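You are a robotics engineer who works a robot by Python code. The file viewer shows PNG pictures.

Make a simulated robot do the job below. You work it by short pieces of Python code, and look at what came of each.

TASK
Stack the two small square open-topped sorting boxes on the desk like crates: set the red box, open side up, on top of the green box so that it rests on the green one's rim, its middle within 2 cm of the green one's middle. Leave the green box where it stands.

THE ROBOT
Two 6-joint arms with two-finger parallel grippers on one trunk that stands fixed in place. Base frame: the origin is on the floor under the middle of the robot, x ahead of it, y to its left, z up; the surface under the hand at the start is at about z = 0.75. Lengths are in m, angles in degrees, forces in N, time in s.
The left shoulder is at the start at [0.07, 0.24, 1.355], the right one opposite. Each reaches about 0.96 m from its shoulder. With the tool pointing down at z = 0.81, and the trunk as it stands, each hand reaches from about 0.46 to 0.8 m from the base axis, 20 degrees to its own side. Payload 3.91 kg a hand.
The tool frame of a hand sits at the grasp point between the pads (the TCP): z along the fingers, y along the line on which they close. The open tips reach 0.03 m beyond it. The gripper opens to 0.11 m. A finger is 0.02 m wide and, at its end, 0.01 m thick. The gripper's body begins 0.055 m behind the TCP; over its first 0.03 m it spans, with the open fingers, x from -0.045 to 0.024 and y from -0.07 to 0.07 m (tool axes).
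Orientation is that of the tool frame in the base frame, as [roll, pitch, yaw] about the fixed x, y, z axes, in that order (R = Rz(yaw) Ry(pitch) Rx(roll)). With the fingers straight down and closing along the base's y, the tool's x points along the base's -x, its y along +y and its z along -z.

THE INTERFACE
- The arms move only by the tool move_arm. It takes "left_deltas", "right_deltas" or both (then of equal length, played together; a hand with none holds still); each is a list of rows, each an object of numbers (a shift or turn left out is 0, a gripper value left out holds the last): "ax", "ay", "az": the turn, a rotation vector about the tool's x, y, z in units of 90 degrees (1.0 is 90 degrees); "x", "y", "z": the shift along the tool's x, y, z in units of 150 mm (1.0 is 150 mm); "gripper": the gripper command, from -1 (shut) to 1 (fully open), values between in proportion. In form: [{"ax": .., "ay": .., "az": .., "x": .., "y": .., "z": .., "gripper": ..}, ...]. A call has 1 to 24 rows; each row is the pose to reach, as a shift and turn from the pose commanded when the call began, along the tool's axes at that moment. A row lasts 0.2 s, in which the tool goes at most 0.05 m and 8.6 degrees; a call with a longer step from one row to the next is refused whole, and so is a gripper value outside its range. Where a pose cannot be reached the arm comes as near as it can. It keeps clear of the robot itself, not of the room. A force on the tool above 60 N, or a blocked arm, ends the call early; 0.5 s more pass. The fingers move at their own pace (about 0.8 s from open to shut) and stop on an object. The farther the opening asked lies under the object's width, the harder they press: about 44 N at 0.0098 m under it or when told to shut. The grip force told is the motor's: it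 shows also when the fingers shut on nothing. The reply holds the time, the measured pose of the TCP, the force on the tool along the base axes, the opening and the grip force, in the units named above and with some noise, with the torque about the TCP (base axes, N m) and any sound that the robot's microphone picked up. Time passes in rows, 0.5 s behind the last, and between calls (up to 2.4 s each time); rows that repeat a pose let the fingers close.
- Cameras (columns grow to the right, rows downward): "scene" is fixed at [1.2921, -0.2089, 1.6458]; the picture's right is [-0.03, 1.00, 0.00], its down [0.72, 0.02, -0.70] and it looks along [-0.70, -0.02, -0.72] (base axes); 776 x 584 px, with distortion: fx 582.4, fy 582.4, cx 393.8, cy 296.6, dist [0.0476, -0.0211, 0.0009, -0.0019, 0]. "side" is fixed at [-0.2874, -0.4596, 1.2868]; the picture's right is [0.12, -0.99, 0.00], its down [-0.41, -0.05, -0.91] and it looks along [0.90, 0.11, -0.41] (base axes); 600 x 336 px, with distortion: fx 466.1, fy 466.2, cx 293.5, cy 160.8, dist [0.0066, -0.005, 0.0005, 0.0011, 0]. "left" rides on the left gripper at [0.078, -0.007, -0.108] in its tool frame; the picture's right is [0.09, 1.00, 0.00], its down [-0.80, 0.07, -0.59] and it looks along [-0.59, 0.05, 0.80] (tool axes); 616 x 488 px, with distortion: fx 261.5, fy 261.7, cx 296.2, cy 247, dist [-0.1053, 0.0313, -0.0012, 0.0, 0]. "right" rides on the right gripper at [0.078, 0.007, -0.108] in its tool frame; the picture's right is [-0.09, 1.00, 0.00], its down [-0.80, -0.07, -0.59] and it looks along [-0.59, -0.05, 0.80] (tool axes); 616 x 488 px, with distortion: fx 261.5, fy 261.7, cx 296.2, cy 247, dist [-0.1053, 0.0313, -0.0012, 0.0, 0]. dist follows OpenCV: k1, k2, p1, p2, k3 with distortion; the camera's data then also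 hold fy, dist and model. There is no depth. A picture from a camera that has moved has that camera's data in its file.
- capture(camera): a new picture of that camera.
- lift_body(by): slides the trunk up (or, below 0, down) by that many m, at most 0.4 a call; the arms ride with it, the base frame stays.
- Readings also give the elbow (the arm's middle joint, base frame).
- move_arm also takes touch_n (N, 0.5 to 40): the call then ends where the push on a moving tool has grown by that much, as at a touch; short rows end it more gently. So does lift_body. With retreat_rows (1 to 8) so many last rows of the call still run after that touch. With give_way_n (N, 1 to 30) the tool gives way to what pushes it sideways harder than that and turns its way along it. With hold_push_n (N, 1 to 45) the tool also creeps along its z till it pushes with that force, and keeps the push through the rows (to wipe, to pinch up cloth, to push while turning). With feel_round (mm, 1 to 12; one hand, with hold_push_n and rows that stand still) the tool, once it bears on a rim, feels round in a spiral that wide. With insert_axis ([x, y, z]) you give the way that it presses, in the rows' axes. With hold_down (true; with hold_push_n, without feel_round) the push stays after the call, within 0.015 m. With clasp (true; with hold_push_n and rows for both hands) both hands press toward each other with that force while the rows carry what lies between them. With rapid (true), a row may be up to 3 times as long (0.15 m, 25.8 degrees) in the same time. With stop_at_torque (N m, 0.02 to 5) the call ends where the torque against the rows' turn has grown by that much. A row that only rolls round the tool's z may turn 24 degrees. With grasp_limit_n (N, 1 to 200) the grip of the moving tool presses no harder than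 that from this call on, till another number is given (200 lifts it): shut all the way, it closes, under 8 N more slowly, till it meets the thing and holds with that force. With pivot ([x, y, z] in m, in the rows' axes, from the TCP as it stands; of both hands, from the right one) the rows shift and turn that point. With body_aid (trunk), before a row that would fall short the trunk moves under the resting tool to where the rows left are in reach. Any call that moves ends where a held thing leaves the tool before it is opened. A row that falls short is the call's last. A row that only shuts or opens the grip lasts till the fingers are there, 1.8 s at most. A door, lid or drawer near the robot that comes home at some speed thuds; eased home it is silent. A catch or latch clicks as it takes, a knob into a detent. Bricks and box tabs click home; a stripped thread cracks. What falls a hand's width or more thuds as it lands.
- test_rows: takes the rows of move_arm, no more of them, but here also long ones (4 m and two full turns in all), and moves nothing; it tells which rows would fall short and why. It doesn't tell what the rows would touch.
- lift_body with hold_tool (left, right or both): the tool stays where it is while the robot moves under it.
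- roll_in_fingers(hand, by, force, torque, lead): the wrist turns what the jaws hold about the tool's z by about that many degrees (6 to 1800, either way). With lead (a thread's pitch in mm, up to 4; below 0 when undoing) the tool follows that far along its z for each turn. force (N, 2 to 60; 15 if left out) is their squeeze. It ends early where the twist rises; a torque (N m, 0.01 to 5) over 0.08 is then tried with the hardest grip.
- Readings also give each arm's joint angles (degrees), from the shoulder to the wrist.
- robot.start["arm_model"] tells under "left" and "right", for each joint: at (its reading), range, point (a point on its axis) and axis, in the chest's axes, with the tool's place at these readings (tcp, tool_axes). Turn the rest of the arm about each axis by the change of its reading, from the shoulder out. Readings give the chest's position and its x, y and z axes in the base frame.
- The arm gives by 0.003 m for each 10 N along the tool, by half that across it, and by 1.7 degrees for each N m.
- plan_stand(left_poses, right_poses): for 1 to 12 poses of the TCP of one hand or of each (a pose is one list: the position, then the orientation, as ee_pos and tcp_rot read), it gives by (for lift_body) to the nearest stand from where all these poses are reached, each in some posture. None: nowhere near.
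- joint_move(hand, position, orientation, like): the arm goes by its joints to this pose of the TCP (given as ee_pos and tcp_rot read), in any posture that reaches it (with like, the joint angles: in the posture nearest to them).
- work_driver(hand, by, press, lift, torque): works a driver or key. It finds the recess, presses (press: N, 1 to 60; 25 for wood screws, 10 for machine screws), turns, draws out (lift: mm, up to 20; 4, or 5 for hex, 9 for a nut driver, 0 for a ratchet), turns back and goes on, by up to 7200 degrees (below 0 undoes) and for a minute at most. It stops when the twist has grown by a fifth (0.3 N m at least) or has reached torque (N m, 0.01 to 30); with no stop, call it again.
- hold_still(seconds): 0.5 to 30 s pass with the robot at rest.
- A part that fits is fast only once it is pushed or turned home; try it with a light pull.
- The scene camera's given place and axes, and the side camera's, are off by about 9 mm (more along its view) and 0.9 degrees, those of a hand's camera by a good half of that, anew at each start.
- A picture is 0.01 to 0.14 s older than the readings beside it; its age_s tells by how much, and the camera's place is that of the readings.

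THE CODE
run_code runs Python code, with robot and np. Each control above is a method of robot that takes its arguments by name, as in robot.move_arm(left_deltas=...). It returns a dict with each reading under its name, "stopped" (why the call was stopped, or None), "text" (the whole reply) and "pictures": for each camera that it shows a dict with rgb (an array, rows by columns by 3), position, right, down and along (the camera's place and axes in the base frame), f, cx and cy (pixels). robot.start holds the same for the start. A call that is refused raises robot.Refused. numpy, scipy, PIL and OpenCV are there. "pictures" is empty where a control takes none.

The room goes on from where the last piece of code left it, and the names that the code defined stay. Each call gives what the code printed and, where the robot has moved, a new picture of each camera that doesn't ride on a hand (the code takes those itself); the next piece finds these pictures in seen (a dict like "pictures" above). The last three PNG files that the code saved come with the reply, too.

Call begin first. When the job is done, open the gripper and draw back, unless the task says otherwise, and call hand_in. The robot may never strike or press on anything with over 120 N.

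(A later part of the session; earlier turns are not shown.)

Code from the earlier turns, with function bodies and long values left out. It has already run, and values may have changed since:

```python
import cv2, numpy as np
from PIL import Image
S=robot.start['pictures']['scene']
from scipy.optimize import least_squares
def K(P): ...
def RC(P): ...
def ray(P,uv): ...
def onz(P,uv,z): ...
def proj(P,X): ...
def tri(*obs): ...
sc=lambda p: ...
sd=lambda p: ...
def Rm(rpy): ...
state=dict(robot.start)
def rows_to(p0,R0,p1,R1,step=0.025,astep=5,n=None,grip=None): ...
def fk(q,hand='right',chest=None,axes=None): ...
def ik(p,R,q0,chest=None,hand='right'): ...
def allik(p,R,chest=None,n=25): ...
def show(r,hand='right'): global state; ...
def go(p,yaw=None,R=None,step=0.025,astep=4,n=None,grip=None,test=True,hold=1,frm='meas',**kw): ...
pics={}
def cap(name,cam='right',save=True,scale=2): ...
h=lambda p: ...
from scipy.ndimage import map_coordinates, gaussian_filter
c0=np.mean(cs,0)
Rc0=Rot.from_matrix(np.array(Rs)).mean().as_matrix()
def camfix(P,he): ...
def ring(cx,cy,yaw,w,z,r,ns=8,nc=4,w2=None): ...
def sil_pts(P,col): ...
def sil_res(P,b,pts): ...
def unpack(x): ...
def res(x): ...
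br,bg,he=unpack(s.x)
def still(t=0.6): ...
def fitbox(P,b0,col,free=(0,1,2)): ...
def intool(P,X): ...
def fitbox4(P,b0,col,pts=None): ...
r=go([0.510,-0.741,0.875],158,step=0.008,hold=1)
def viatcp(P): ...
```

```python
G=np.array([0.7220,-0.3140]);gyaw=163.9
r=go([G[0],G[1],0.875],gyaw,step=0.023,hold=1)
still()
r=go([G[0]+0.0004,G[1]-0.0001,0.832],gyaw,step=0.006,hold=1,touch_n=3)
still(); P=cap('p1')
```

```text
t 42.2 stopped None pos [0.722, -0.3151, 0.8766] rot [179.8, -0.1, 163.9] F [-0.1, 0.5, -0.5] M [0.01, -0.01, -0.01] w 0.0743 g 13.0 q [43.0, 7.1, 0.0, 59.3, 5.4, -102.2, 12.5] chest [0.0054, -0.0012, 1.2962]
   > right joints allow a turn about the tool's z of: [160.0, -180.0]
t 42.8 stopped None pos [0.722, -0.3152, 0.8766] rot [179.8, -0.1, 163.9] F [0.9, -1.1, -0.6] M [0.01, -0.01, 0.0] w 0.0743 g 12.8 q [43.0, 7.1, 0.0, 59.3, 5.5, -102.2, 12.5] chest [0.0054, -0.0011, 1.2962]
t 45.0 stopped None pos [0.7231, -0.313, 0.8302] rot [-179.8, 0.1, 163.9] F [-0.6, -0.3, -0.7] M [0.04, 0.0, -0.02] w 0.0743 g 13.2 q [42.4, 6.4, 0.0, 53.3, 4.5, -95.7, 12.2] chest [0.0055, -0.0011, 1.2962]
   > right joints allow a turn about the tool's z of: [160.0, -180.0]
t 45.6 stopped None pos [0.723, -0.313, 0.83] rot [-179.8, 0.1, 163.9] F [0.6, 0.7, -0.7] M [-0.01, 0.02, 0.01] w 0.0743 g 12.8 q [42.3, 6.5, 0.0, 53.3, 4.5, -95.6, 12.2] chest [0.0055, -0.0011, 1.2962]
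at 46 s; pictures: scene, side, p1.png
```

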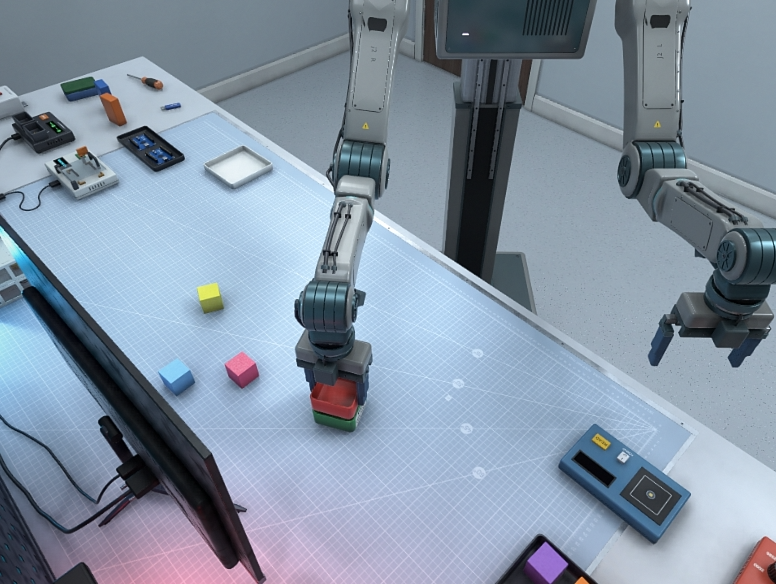

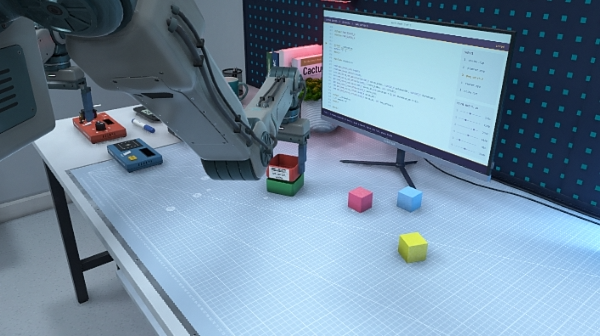

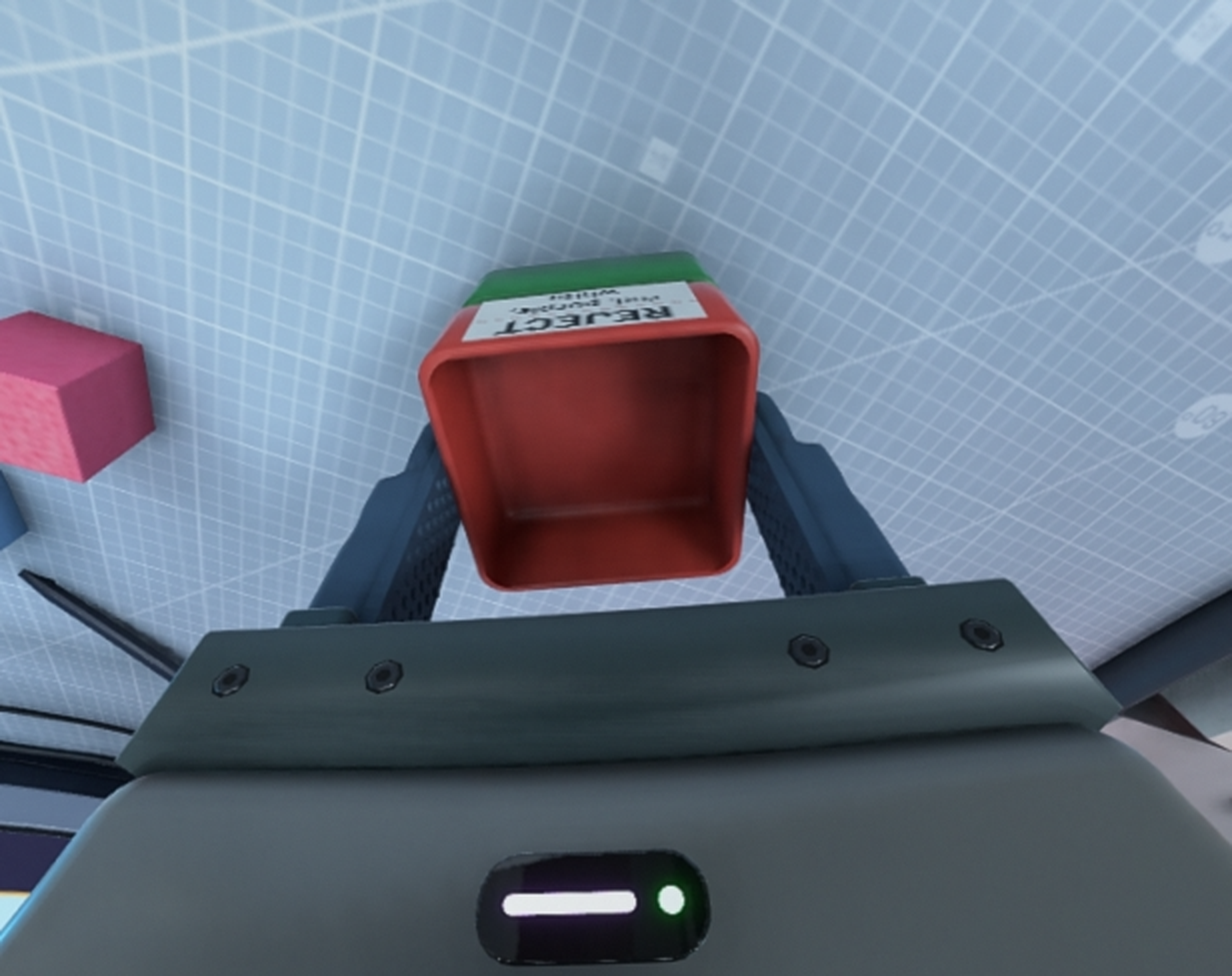

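```python
bg[:3]=[0.722,-0.314,np.radians(-16.1)]
def overlay(Q,rgb,boxes,x0_,y0_,W,H,k):
    im=cv2.resize(rgb[y0_:y0_+H,x0_:x0_+W],None,fx=k,fy=k,interpolation=cv2.INTER_CUBIC)
    for b,col in boxes:
        for z,w in [(b[4],b[3]),(b[5],b[7])]:
            uv=(proj(Q,ring(b[0],b[1],b[2],w,z,b[6]))-[x0_,y0_]+.5)*k-.5
            cv2.polylines(im,[np.round(uv*16).astype(np.int32)],True,col,1,cv2.LINE_AA,4)
    return im
def relcheck(n):
    P=viatcp(pics[n]);Q=camfix(P,he)
    pts=sil_pts(P,'g');keep=np.abs(sil_res(Q,bg,pts))<3.5;pts=pts[keep]
    def f(x):
        b=bg.copy();b[:3]=x;return sil_res(Q,b,pts)
    s=least_squares(f,bg[:3],loss='soft_l1',f_scale=.3,x_scale=.001)
    g=bg.copy();g[:3]=s.x
    Rt=Rm(P['rot']);top=P['tcp']+Rt.apply([.0004,-.0001,.0078]);bot=P['tcp']+Rt.apply([.0004,-.0001,.0388])
    print('green seen',g[:2],np.degrees(g[2]),len(pts),np.median(np.abs(s.fun)),'red bottom',bot,'yaw',P['rot'][2]-180,'diff',bot[:2]-g[:2])
    rb=br.copy();rb[:3]=[top[0],top[1],np.radians(P['rot'][2]-180)];rb[4]=top[2];rb[5]=bot[2]
    return overlay(Q,P['rgb'],[(bg,(255,255,0)),(rb,(0,255,255))],190,105,210,200,5),g,bot
im,g,bot=relcheck('p1');Image.fromarray(im).save('ov.png')
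a=cv2.resize(seen['scene']['rgb'][355:445,295:385],None,fx=7,fy=7,interpolation=cv2.INTER_CUBIC)
b=cv2.resize(seen['side']['rgb'][135:205,250:320],None,fx=9,fy=9,interpolation=cv2.INTER_CUBIC)
Image.fromarray(np.hstack([a,b])).save('fixed.png')
```

```text
green seen [ 0.7229 -0.3131] -15.155650661911732 21 0.2969373857579285 red bottom [ 0.7226 -0.3131  0.7912] yaw -16.099999999999994 diff [-0.0002 -0.    ]
at 46 s; pictures: ov.png, fixed.png
```

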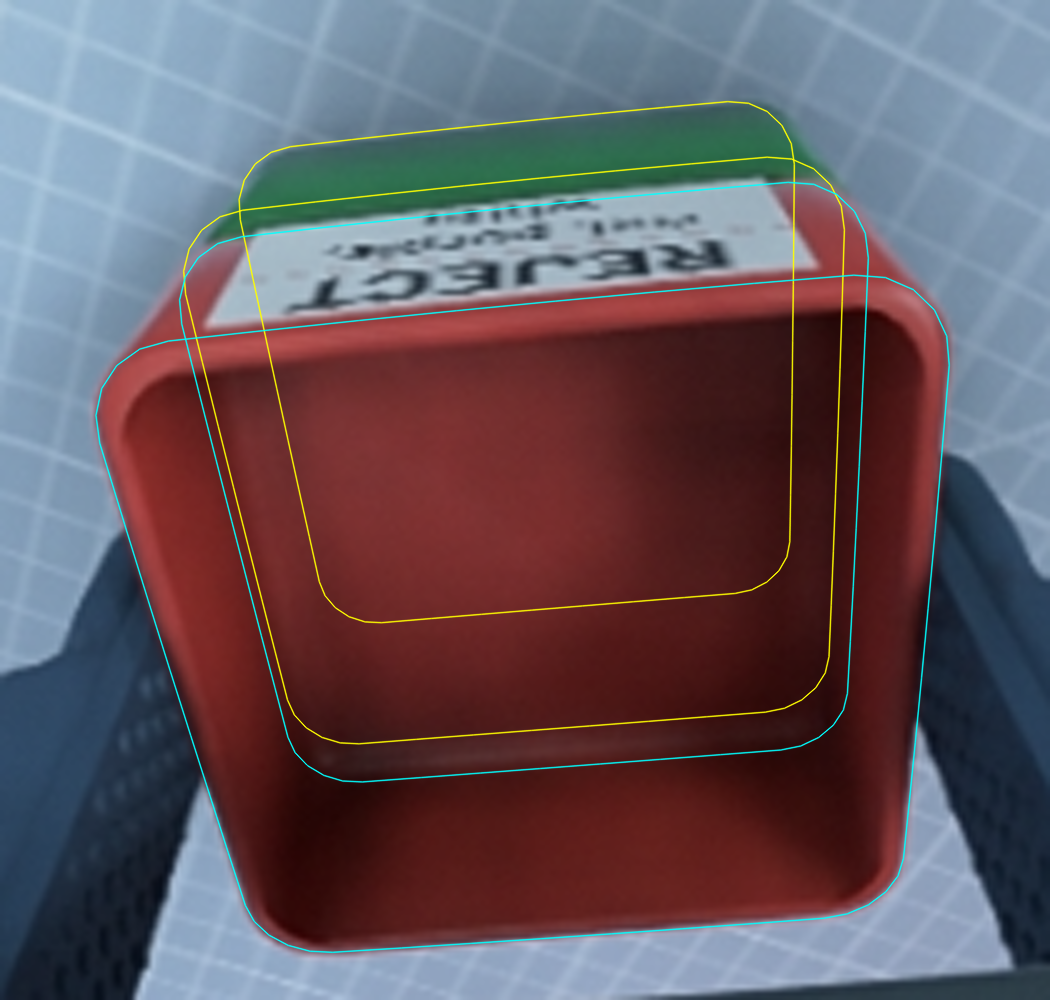

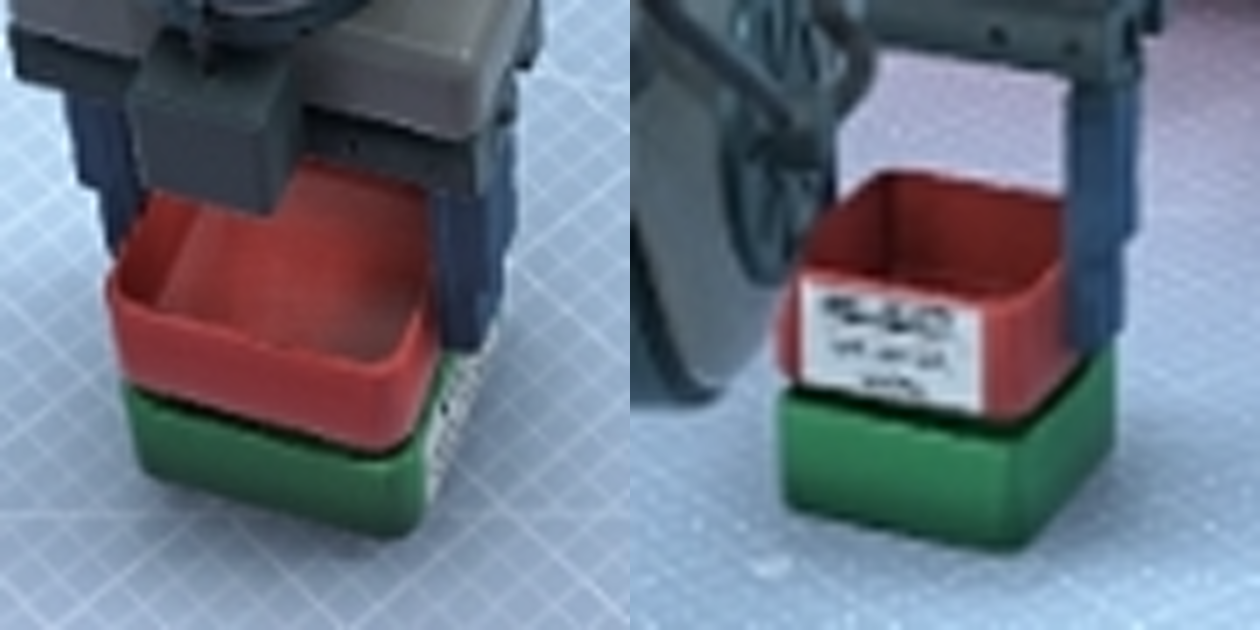

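```python
p=np.array(state['right_ee_pos'])
r=go([p[0]-0.0003,p[1]-0.0004,0.818],gyaw,n=16,hold=1,touch_n=2.5)
still(1.0); P=cap('p2',save=False)
im,g,bot=relcheck('p2');Image.fromarray(im).save('ov.png')
def fixedcrop(name='fixed.png'):
    s_=cap('s',cam='scene',save=False);d_=cap('d',cam='side',save=False)
    a=cv2.resize(s_['rgb'][355:445,295:385],None,fx=7,fy=7,interpolation=cv2.INTER_CUBIC)
    b=cv2.resize(d_['rgb'][135:205,250:320],None,fx=9,fy=9,interpolation=cv2.INTER_CUBIC)
    Image.fromarray(np.hstack([a,b])).save(name)
fixedcrop()
```

```text
t 48.6 stopped stopped in row 12 (right hand): the force on the tool changed by as much as was asked; the commanded pose now lies on the row's line, as far along as the tool got pos [0.7218, -0.3141, 0.8245] rot [-179.8, 0.1, 163.9] F [-0.8, -0.5, -1.1] M [0.0, 0.02, 0.02] w 0.0743 g 12.8 q [42.3, 6.5, 0.0, 52.5, 4.5, -94.7, 12.1] chest [0.0055, -0.0011, 1.2962]
   > right joints allow a turn about the tool's z of: [160.0, -180.0]
   > stopped in row 12 (right hand): the force on the tool changed by as much as was asked; the commanded pose now lies on the row's line, as far along as the tool got
t 49.6 stopped None pos [0.7219, -0.3139, 0.8246] rot [-179.8, 0.2, 163.9] F [-0.8, -0.2, -0.7] M [-0.03, -0.02, -0.02] w 0.0743 g 12.6 q [42.3, 6.5, 0.0, 52.5, 4.5, -94.7, 12.1] chest [0.0055, -0.0011, 1.2962]
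green seen [ 0.722  -0.3132] -12.71337894137397 19 0.2603393627085211 red bottom [ 0.7216 -0.3141  0.7858] yaw -16.099999999999994 diff [-0.0004 -0.0008]
at 50 s; pictures: scene, side, ov.png, fixed.png
```

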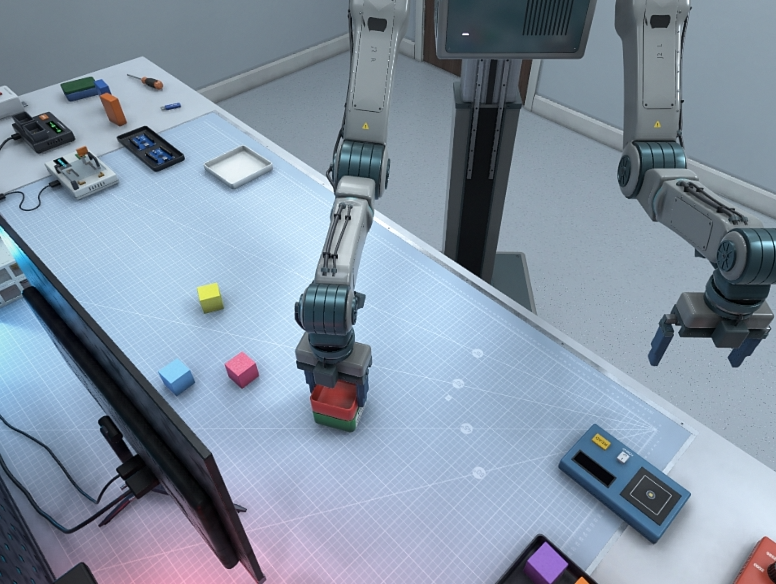

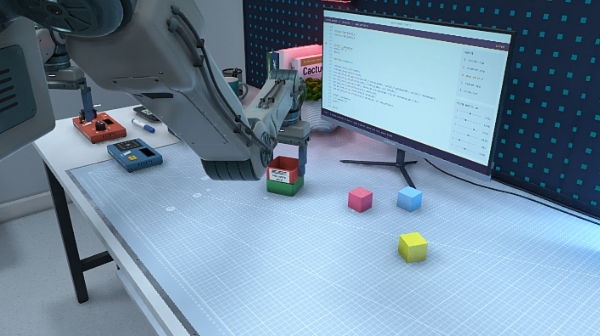

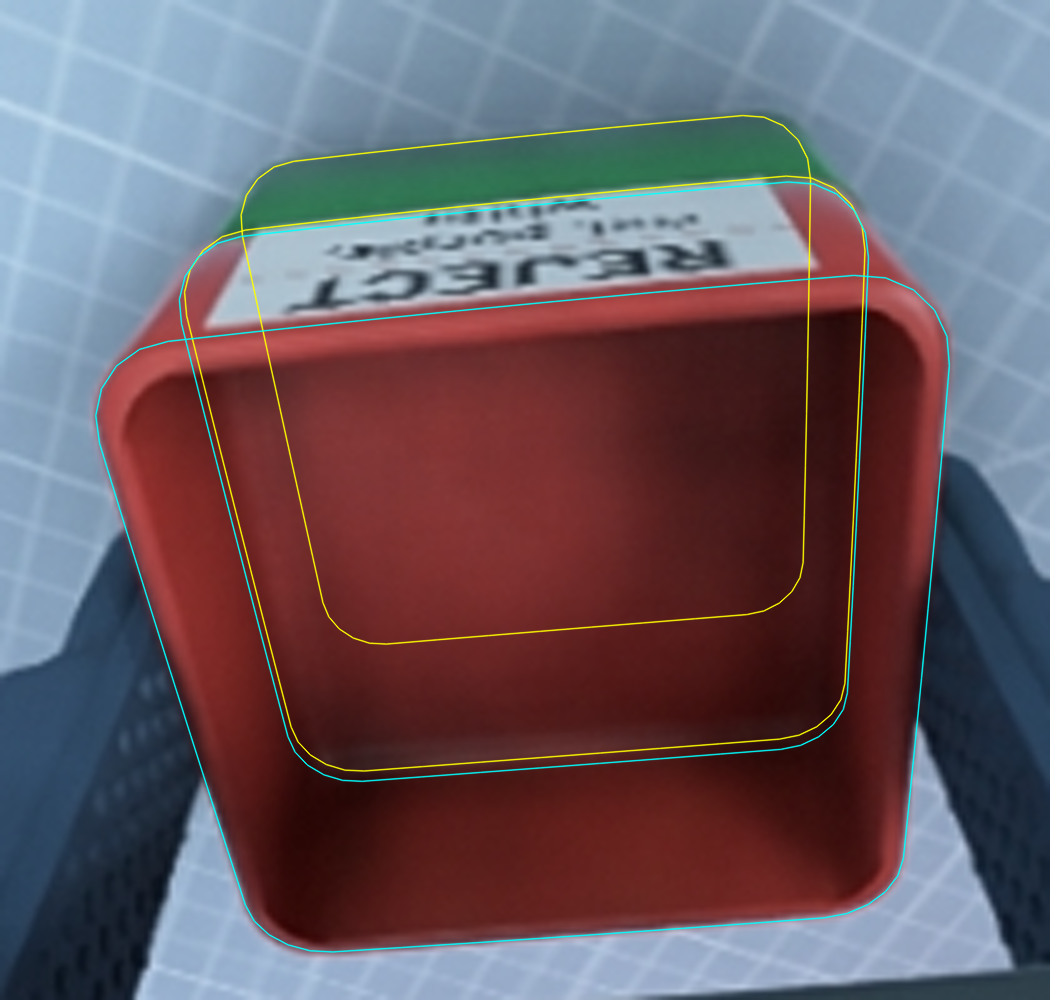

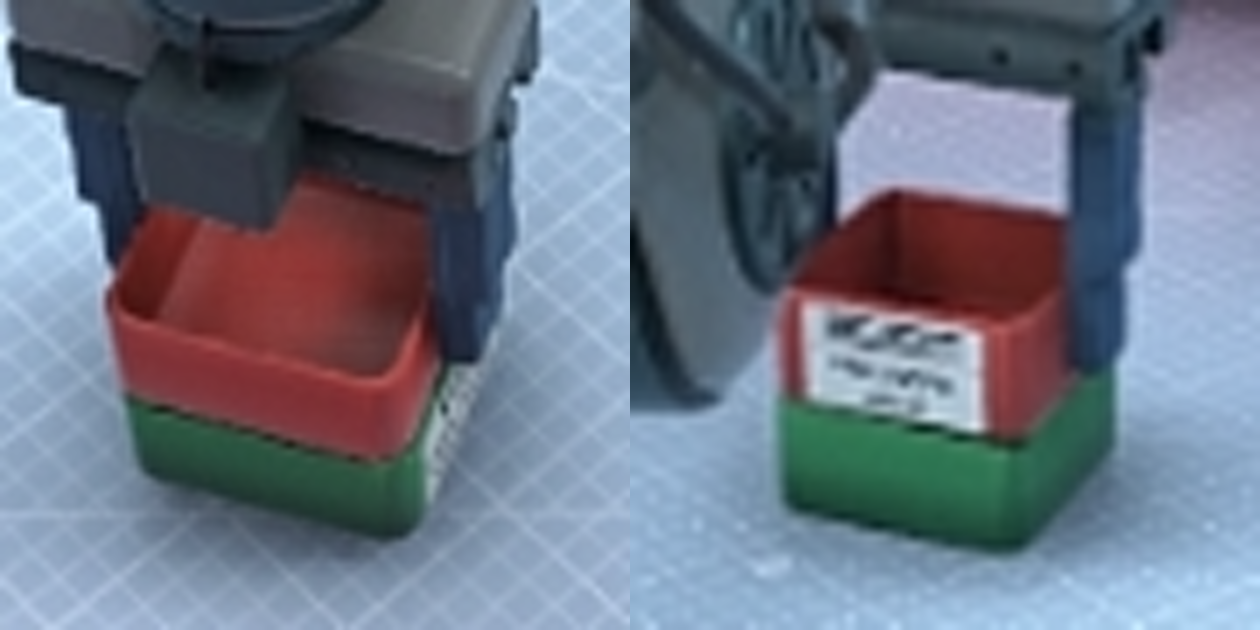

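```python
r=robot.move_arm(right_deltas=[dict(z=0.0004/.15),dict(z=0.0008/.15),dict(z=0.0008/.15),dict(z=0.0008/.15)]);show(r)
still(1.0)
```

```text
t 50.4 stopped None pos [0.722, -0.3137, 0.8244] rot [-179.9, 0.1, 163.9] F [0.3, 1.0, 2.0] M [0.01, -0.01, 0.04] w 0.0743 g 12.3 q [42.3, 6.5, 0.0, 52.3, 4.6, -94.6, 12.1] chest [0.0051, -0.0008, 1.2963]
   > right joints allow a turn about the tool's z of: [160.0, -180.0]
t 51.4 stopped None pos [0.722, -0.3139, 0.8244] rot [-179.9, 0.1, 163.9] F [-0.5, 1.0, 1.6] M [0.07, -0.04, 0.02] w 0.0743 g 12.7 q [42.3, 6.5, 0.0, 52.3, 4.6, -94.6, 12.1] chest [0.0052, -0.0009, 1.2963]
at 51 s; pictures: scene, side
```

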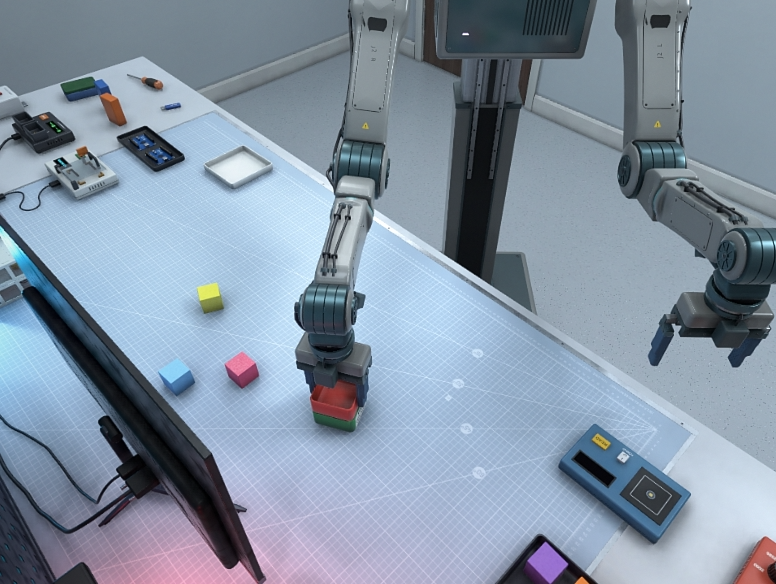

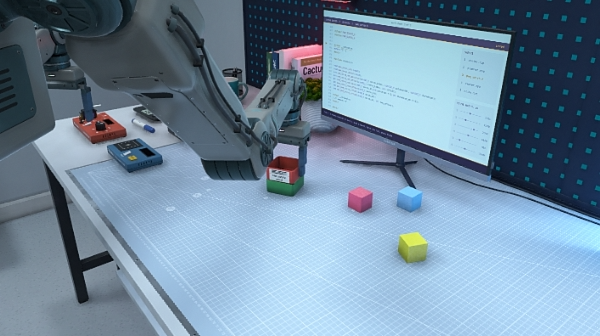

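```python
r=robot.move_arm(right_deltas=[dict(gripper=g) for g in [0.45,0.45,0.6,0.8,1,1]]);show(r)
still(1.0); cap('p3'); fixedcrop()
```

```text
t 53.8 stopped None pos [0.7221, -0.3142, 0.8239] rot [180.0, 0.2, 163.9] F [-0.1, -0.9, 0.6] M [-0.01, 0.0, 0.04] w 0.1101 g 0.1 q [42.1, 6.6, 0.0, 52.5, 4.8, -94.4, 12.1] chest [0.0054, -0.0011, 1.2963]
   > right joints allow a turn about the tool's z of: [160.0, -180.0]
t 54.8 stopped None pos [0.7222, -0.3143, 0.8241] rot [180.0, 0.2, 163.9] F [0.3, -0.1, 0.0] M [0.02, 0.01, 0.02] w 0.1101 g 0.0 q [42.1, 6.6, 0.0, 52.5, 4.8, -94.4, 12.1] chest [0.0054, -0.001, 1.2962]
at 55 s; pictures: scene, side, p3.png, fixed.png
```

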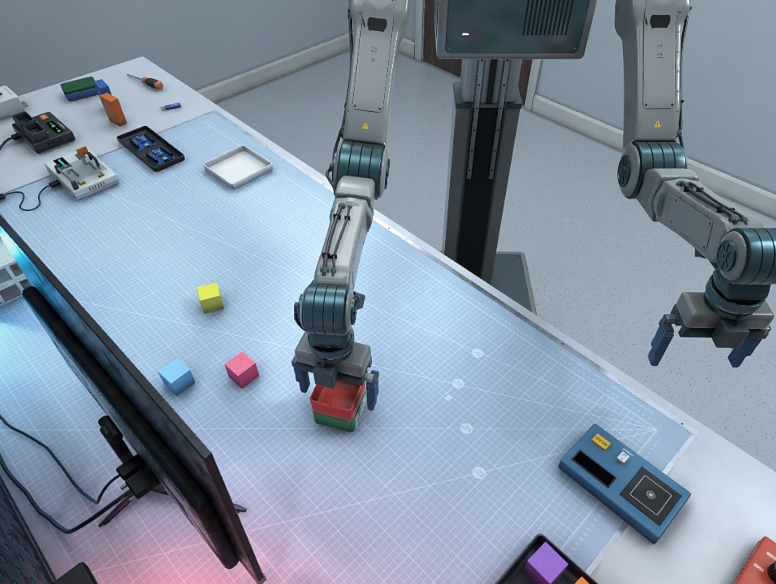

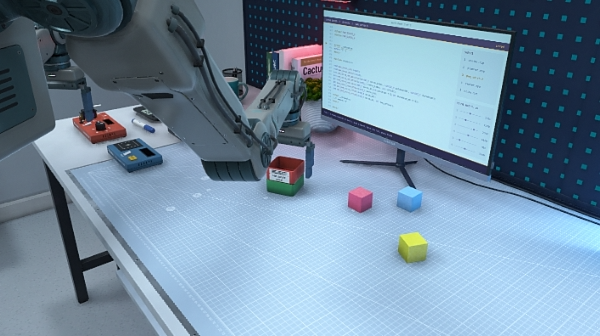

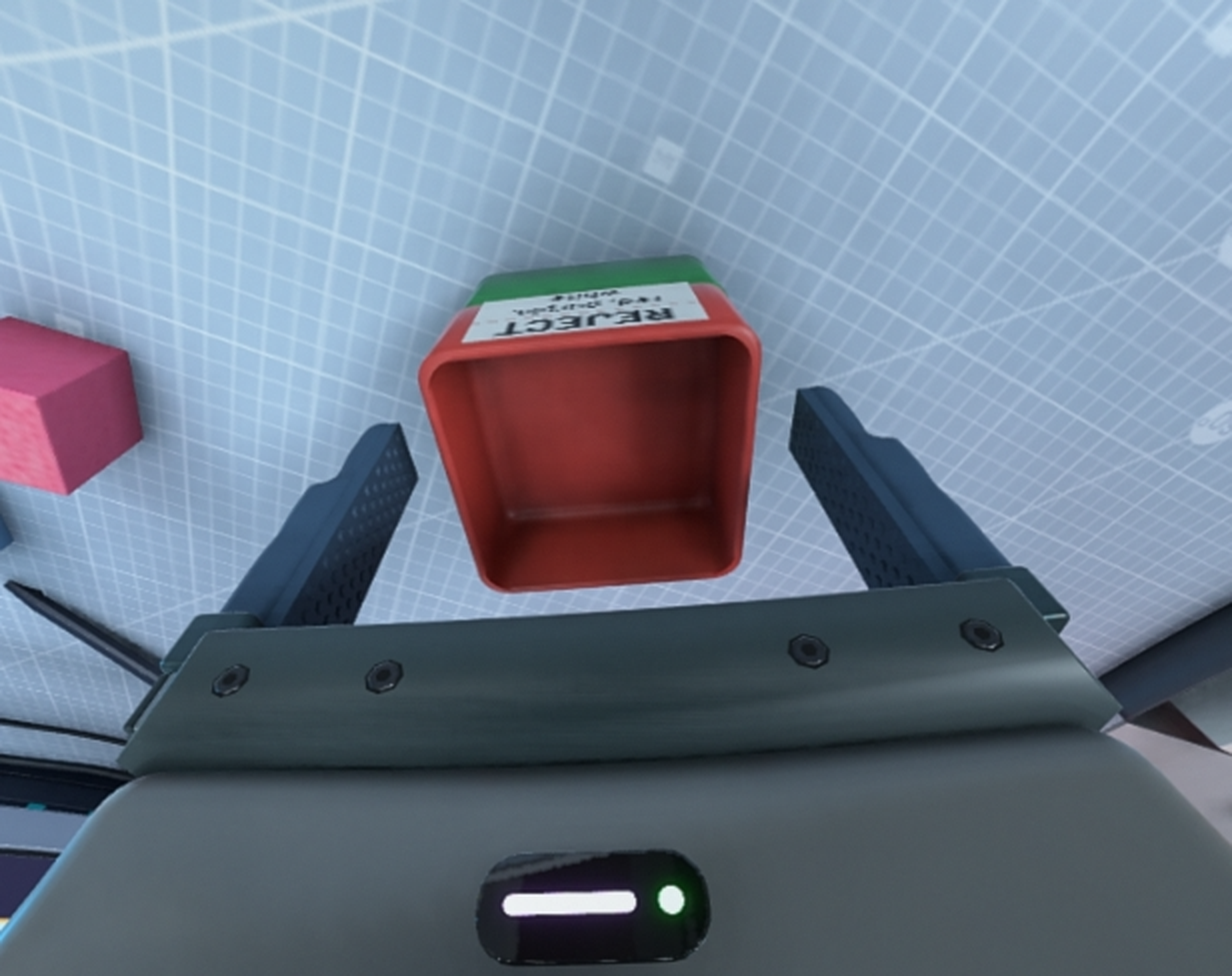

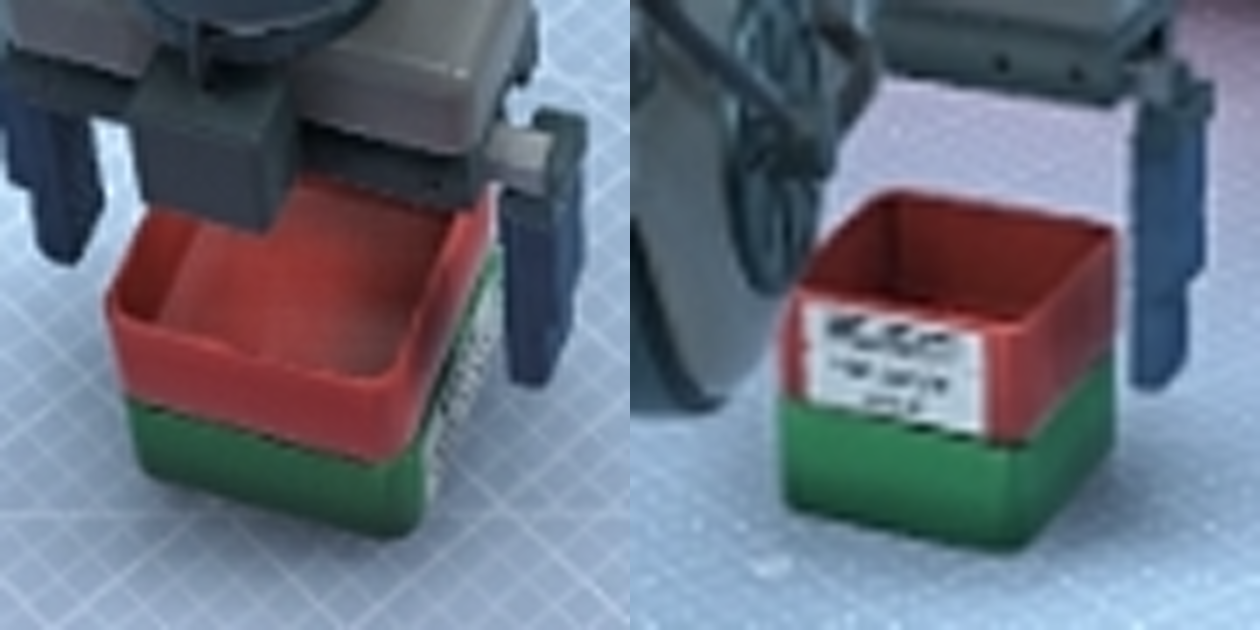

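```python
p=np.array(state['right_ee_pos'])
r=go([p[0],p[1],0.905],gyaw,step=0.008,hold=1)
still(); P=viatcp(cap('f0',save=False))
b0=br.copy();b0[:3]=bg[:3];b0[4:6]+=0.033
Q=camfix(P,he);pts=sil_pts(P,'r')
b,e=fitbox4(P,b0,'r',pts);print('red now',b[[0,1,4]],np.degrees(b[2]),e,'offset from green mm',(b[:2]-bg[:2])*1000)
r=go([0.55,-0.46,0.94],170,step=0.02,hold=1)
still(3.0)
cap('f1'); fixedcrop()
s1=pics['s']['rgb'];s0=S['rgb']
d=np.abs(gaussian_filter(s1.astype(float),(1,1,0))-gaussian_filter(s0.astype(float),(1,1,0))).max(2)
Image.fromarray(np.clip(d*3,0,255).astype(np.uint8)).save('diff.png')
```

```text
t 57.5 stopped None pos [0.7213, -0.3138, 0.9047] rot [-179.8, -0.2, 163.9] F [-0.1, 0.6, 0.3] M [-0.01, 0.02, -0.01] w 0.1101 g 0.1 q [44.2, 7.0, 0.0, 61.8, 5.1, -106.1, 12.6] chest [0.0054, -0.001, 1.2962]
   > right joints allow a turn about the tool's z of: [160.0, -180.0]
t 58.1 stopped None pos [0.7215, -0.3138, 0.9048] rot [-179.8, -0.2, 163.9] F [-0.2, 0.6, -0.1] M [0.0, -0.03, 0.03] w 0.1101 g 0.1 q [44.2, 7.0, 0.0, 61.8, 5.1, -106.1, 12.6] chest [0.0054, -0.001, 1.2963]
red now [ 0.7216 -0.3146  0.817 ] -16.101329370760524 0.15147227701902466 offset from green mm [-0.4303 -0.6144]
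TEST right hand would fall short: row 8, 9, 10, 11 (row 8: joint 5 at its end (1 is at the shoulder); short by 0.011 m and 1.0 degrees; another posture of the arm reaches the last pose; with body_aid the robot looks for a place from which the rows are in reach)
t 61.1 stopped None pos [0.7215, -0.3138, 0.9048] rot [-179.8, -0.2, 163.9] F [-0.3, -0.1, 0.1] M [0.01, -0.01, -0.01] w 0.1101 g 0.1 q [44.2, 7.0, 0.0, 61.8, 5.1, -106.1, 12.6] chest [0.0054, -0.001, 1.2962]
at 61 s; pictures: scene, side, f1.png, fixed.png, diff.png
```

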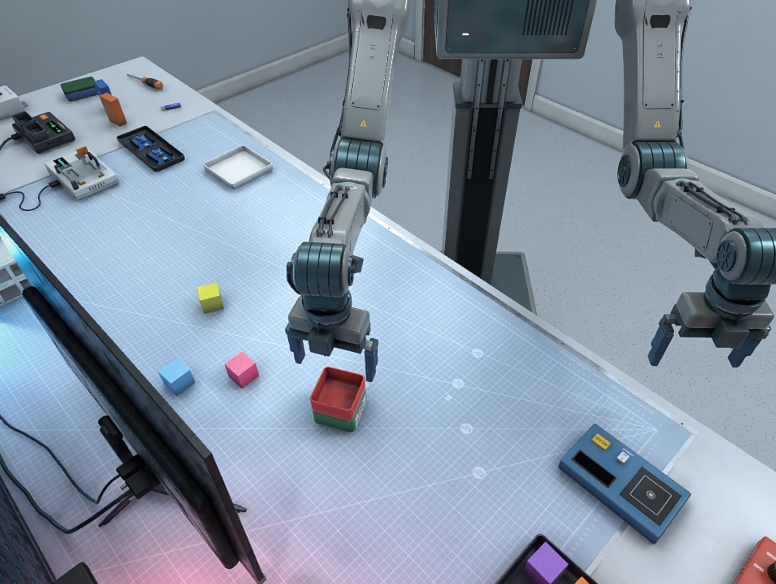

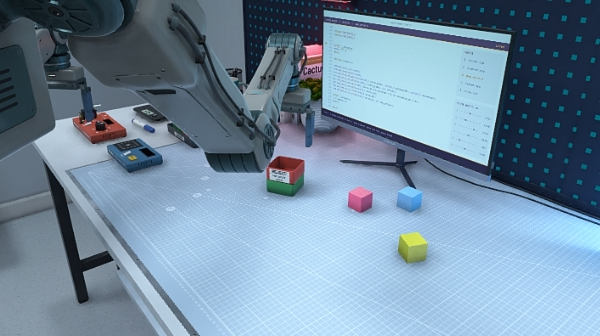

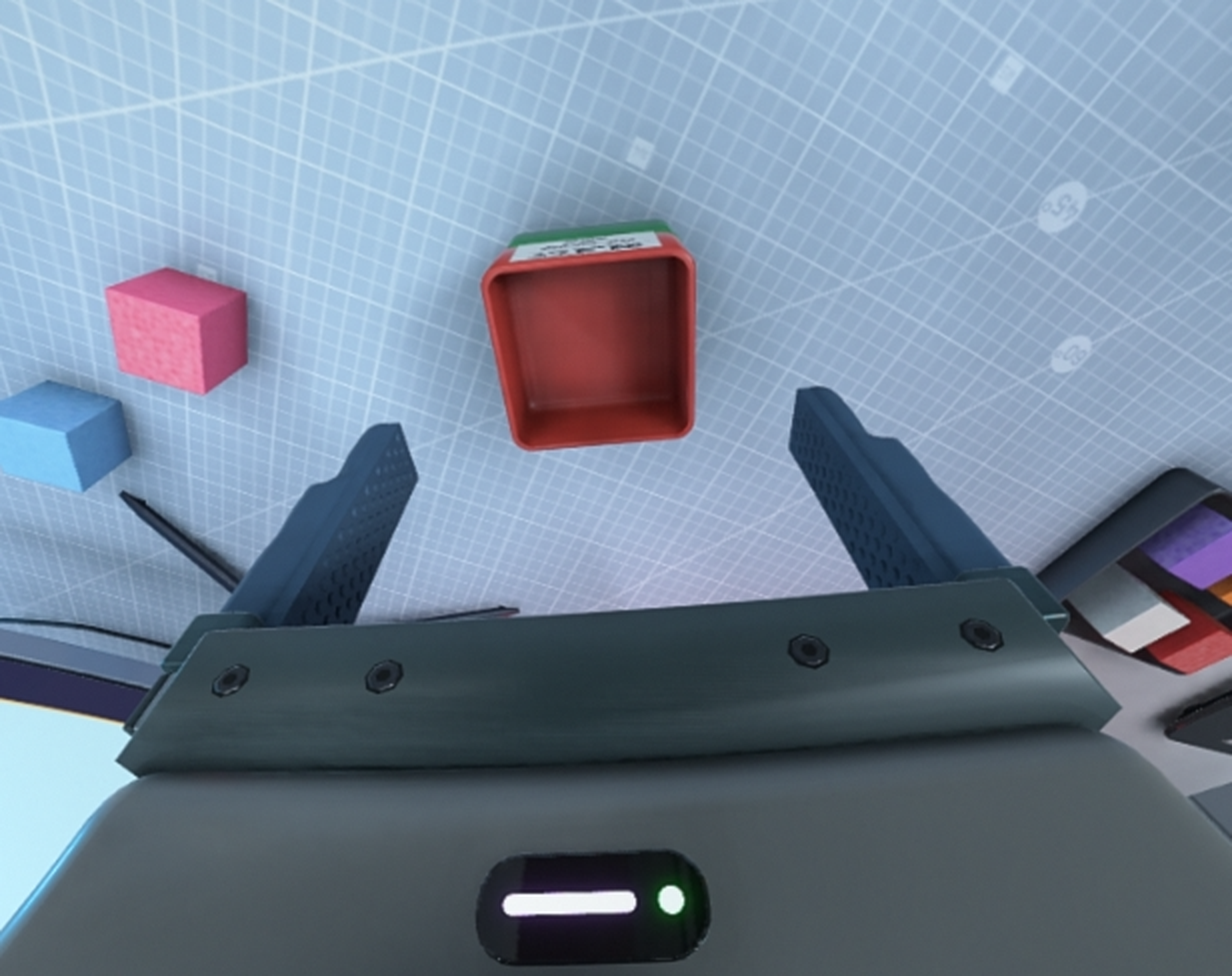

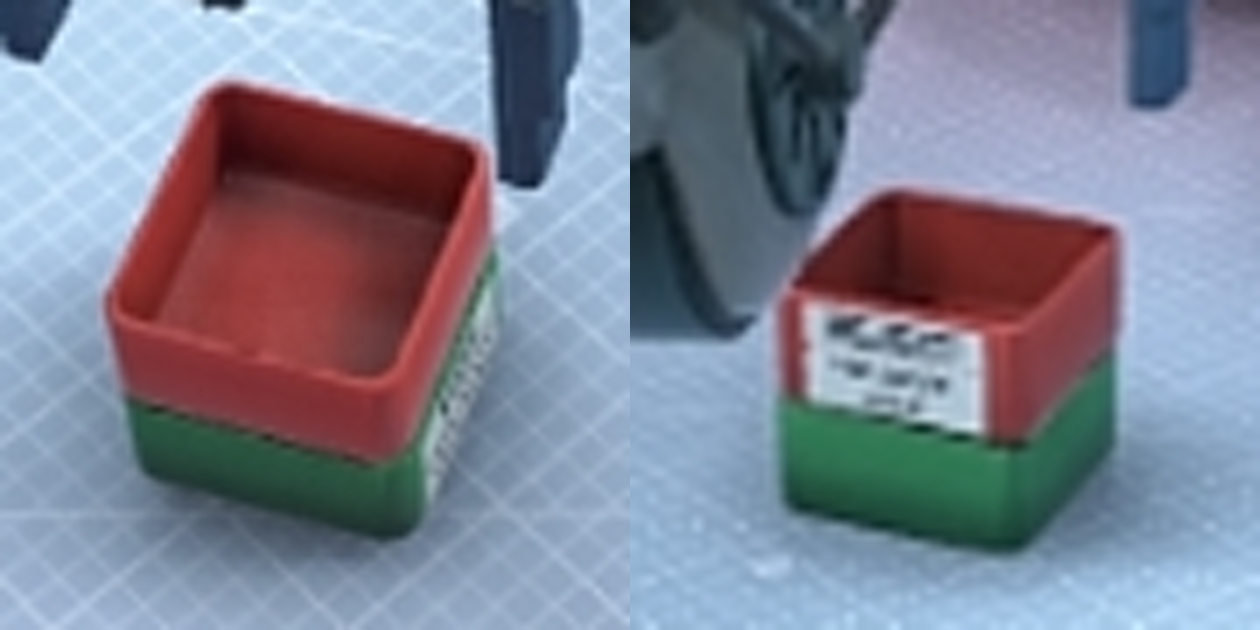

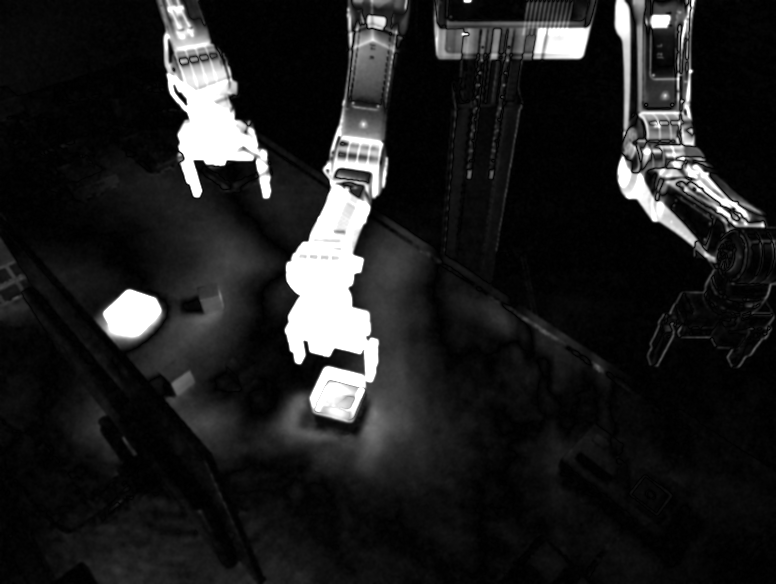

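```python
r=robot.lift_body(by=0.06);show(r)
r=go([0.55,-0.50,0.955],168,step=0.02,hold=1)
still(2.0)
fixedcrop()
```

```text
t 62.3 stopped None pos [0.7218, -0.3136, 0.9639] rot [-179.8, -0.3, 163.9] F [0.4, 0.2, -0.7] M [0.06, -0.01, 0.02] w 0.1101 g 0.1 q [44.2, 7.0, 0.0, 61.9, 5.1, -106.4, 12.6] chest [0.0041, 0.0005, 1.3541]
t 65.5 stopped None pos [0.5502, -0.5006, 0.9558] rot [179.8, 0.0, 167.9] F [0.5, -0.2, 0.5] M [-0.01, 0.0, -0.04] w 0.1101 g 0.0 q [19.8, 36.4, 0.0, 88.6, 36.2, -108.4, 11.2] chest [0.0051, -0.0007, 1.3526]
   > right joints allow a turn about the tool's z of: [160.0, -180.0]
t 67.5 stopped None pos [0.55, -0.5008, 0.9558] rot [179.8, 0.0, 167.9] F [0.0, 0.5, 0.1] M [0.06, -0.03, -0.01] w 0.1101 g 0.1 q [19.8, 36.4, 0.0, 88.6, 36.2, -108.4, 11.2] chest [0.0048, -0.001, 1.3526]
at 68 s; pictures: scene, side, fixed.png
```

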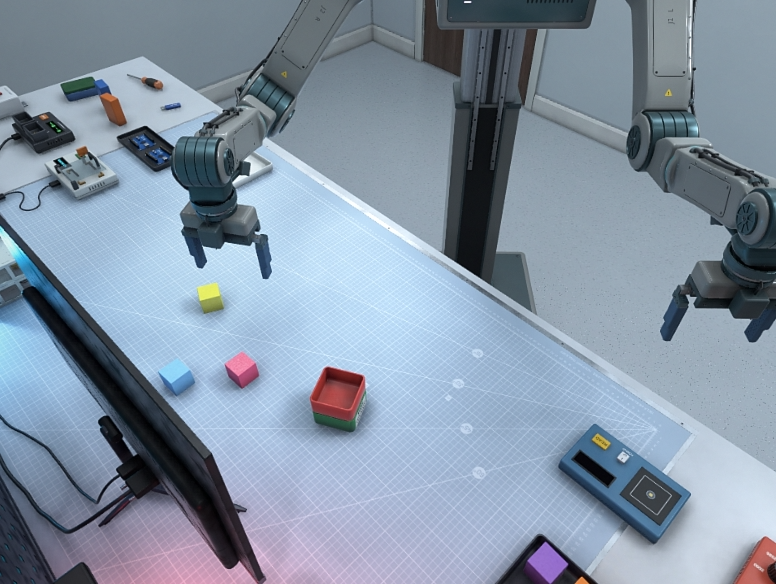

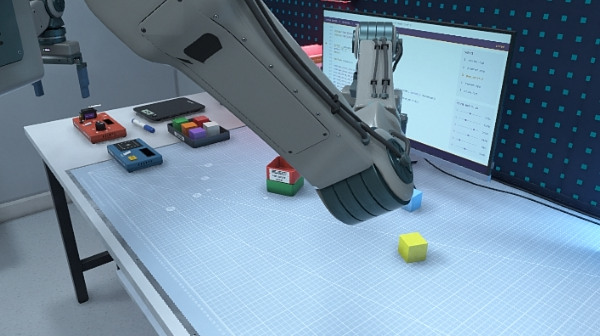

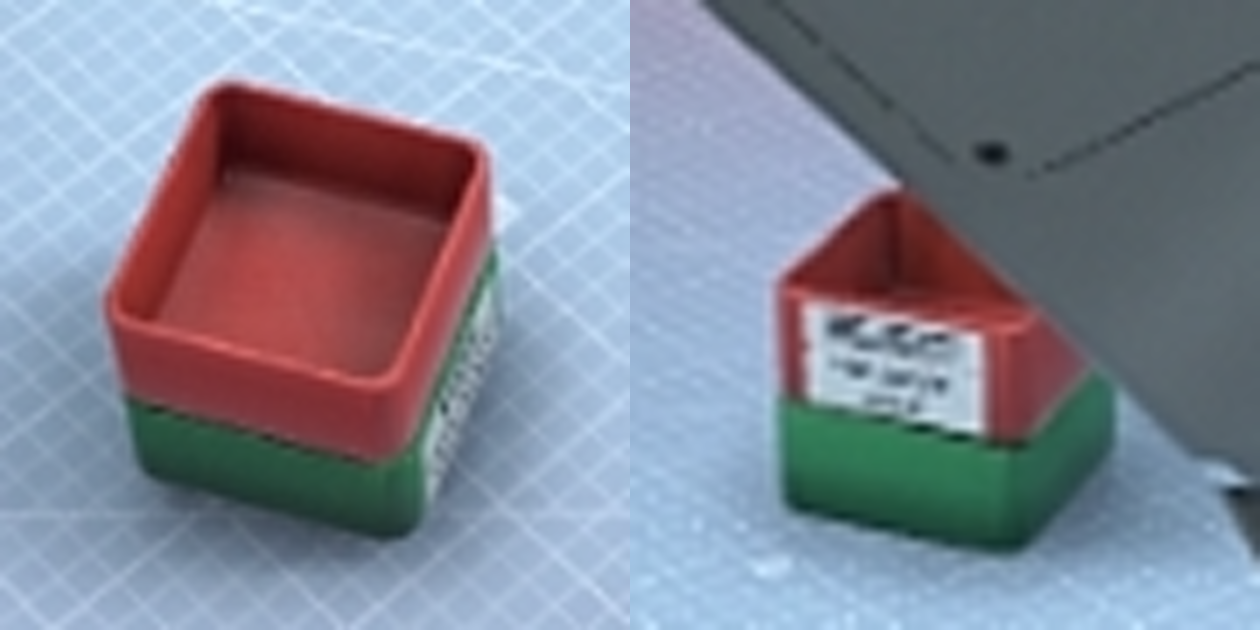

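Request:
hand_in()

```text
Handed in.
```

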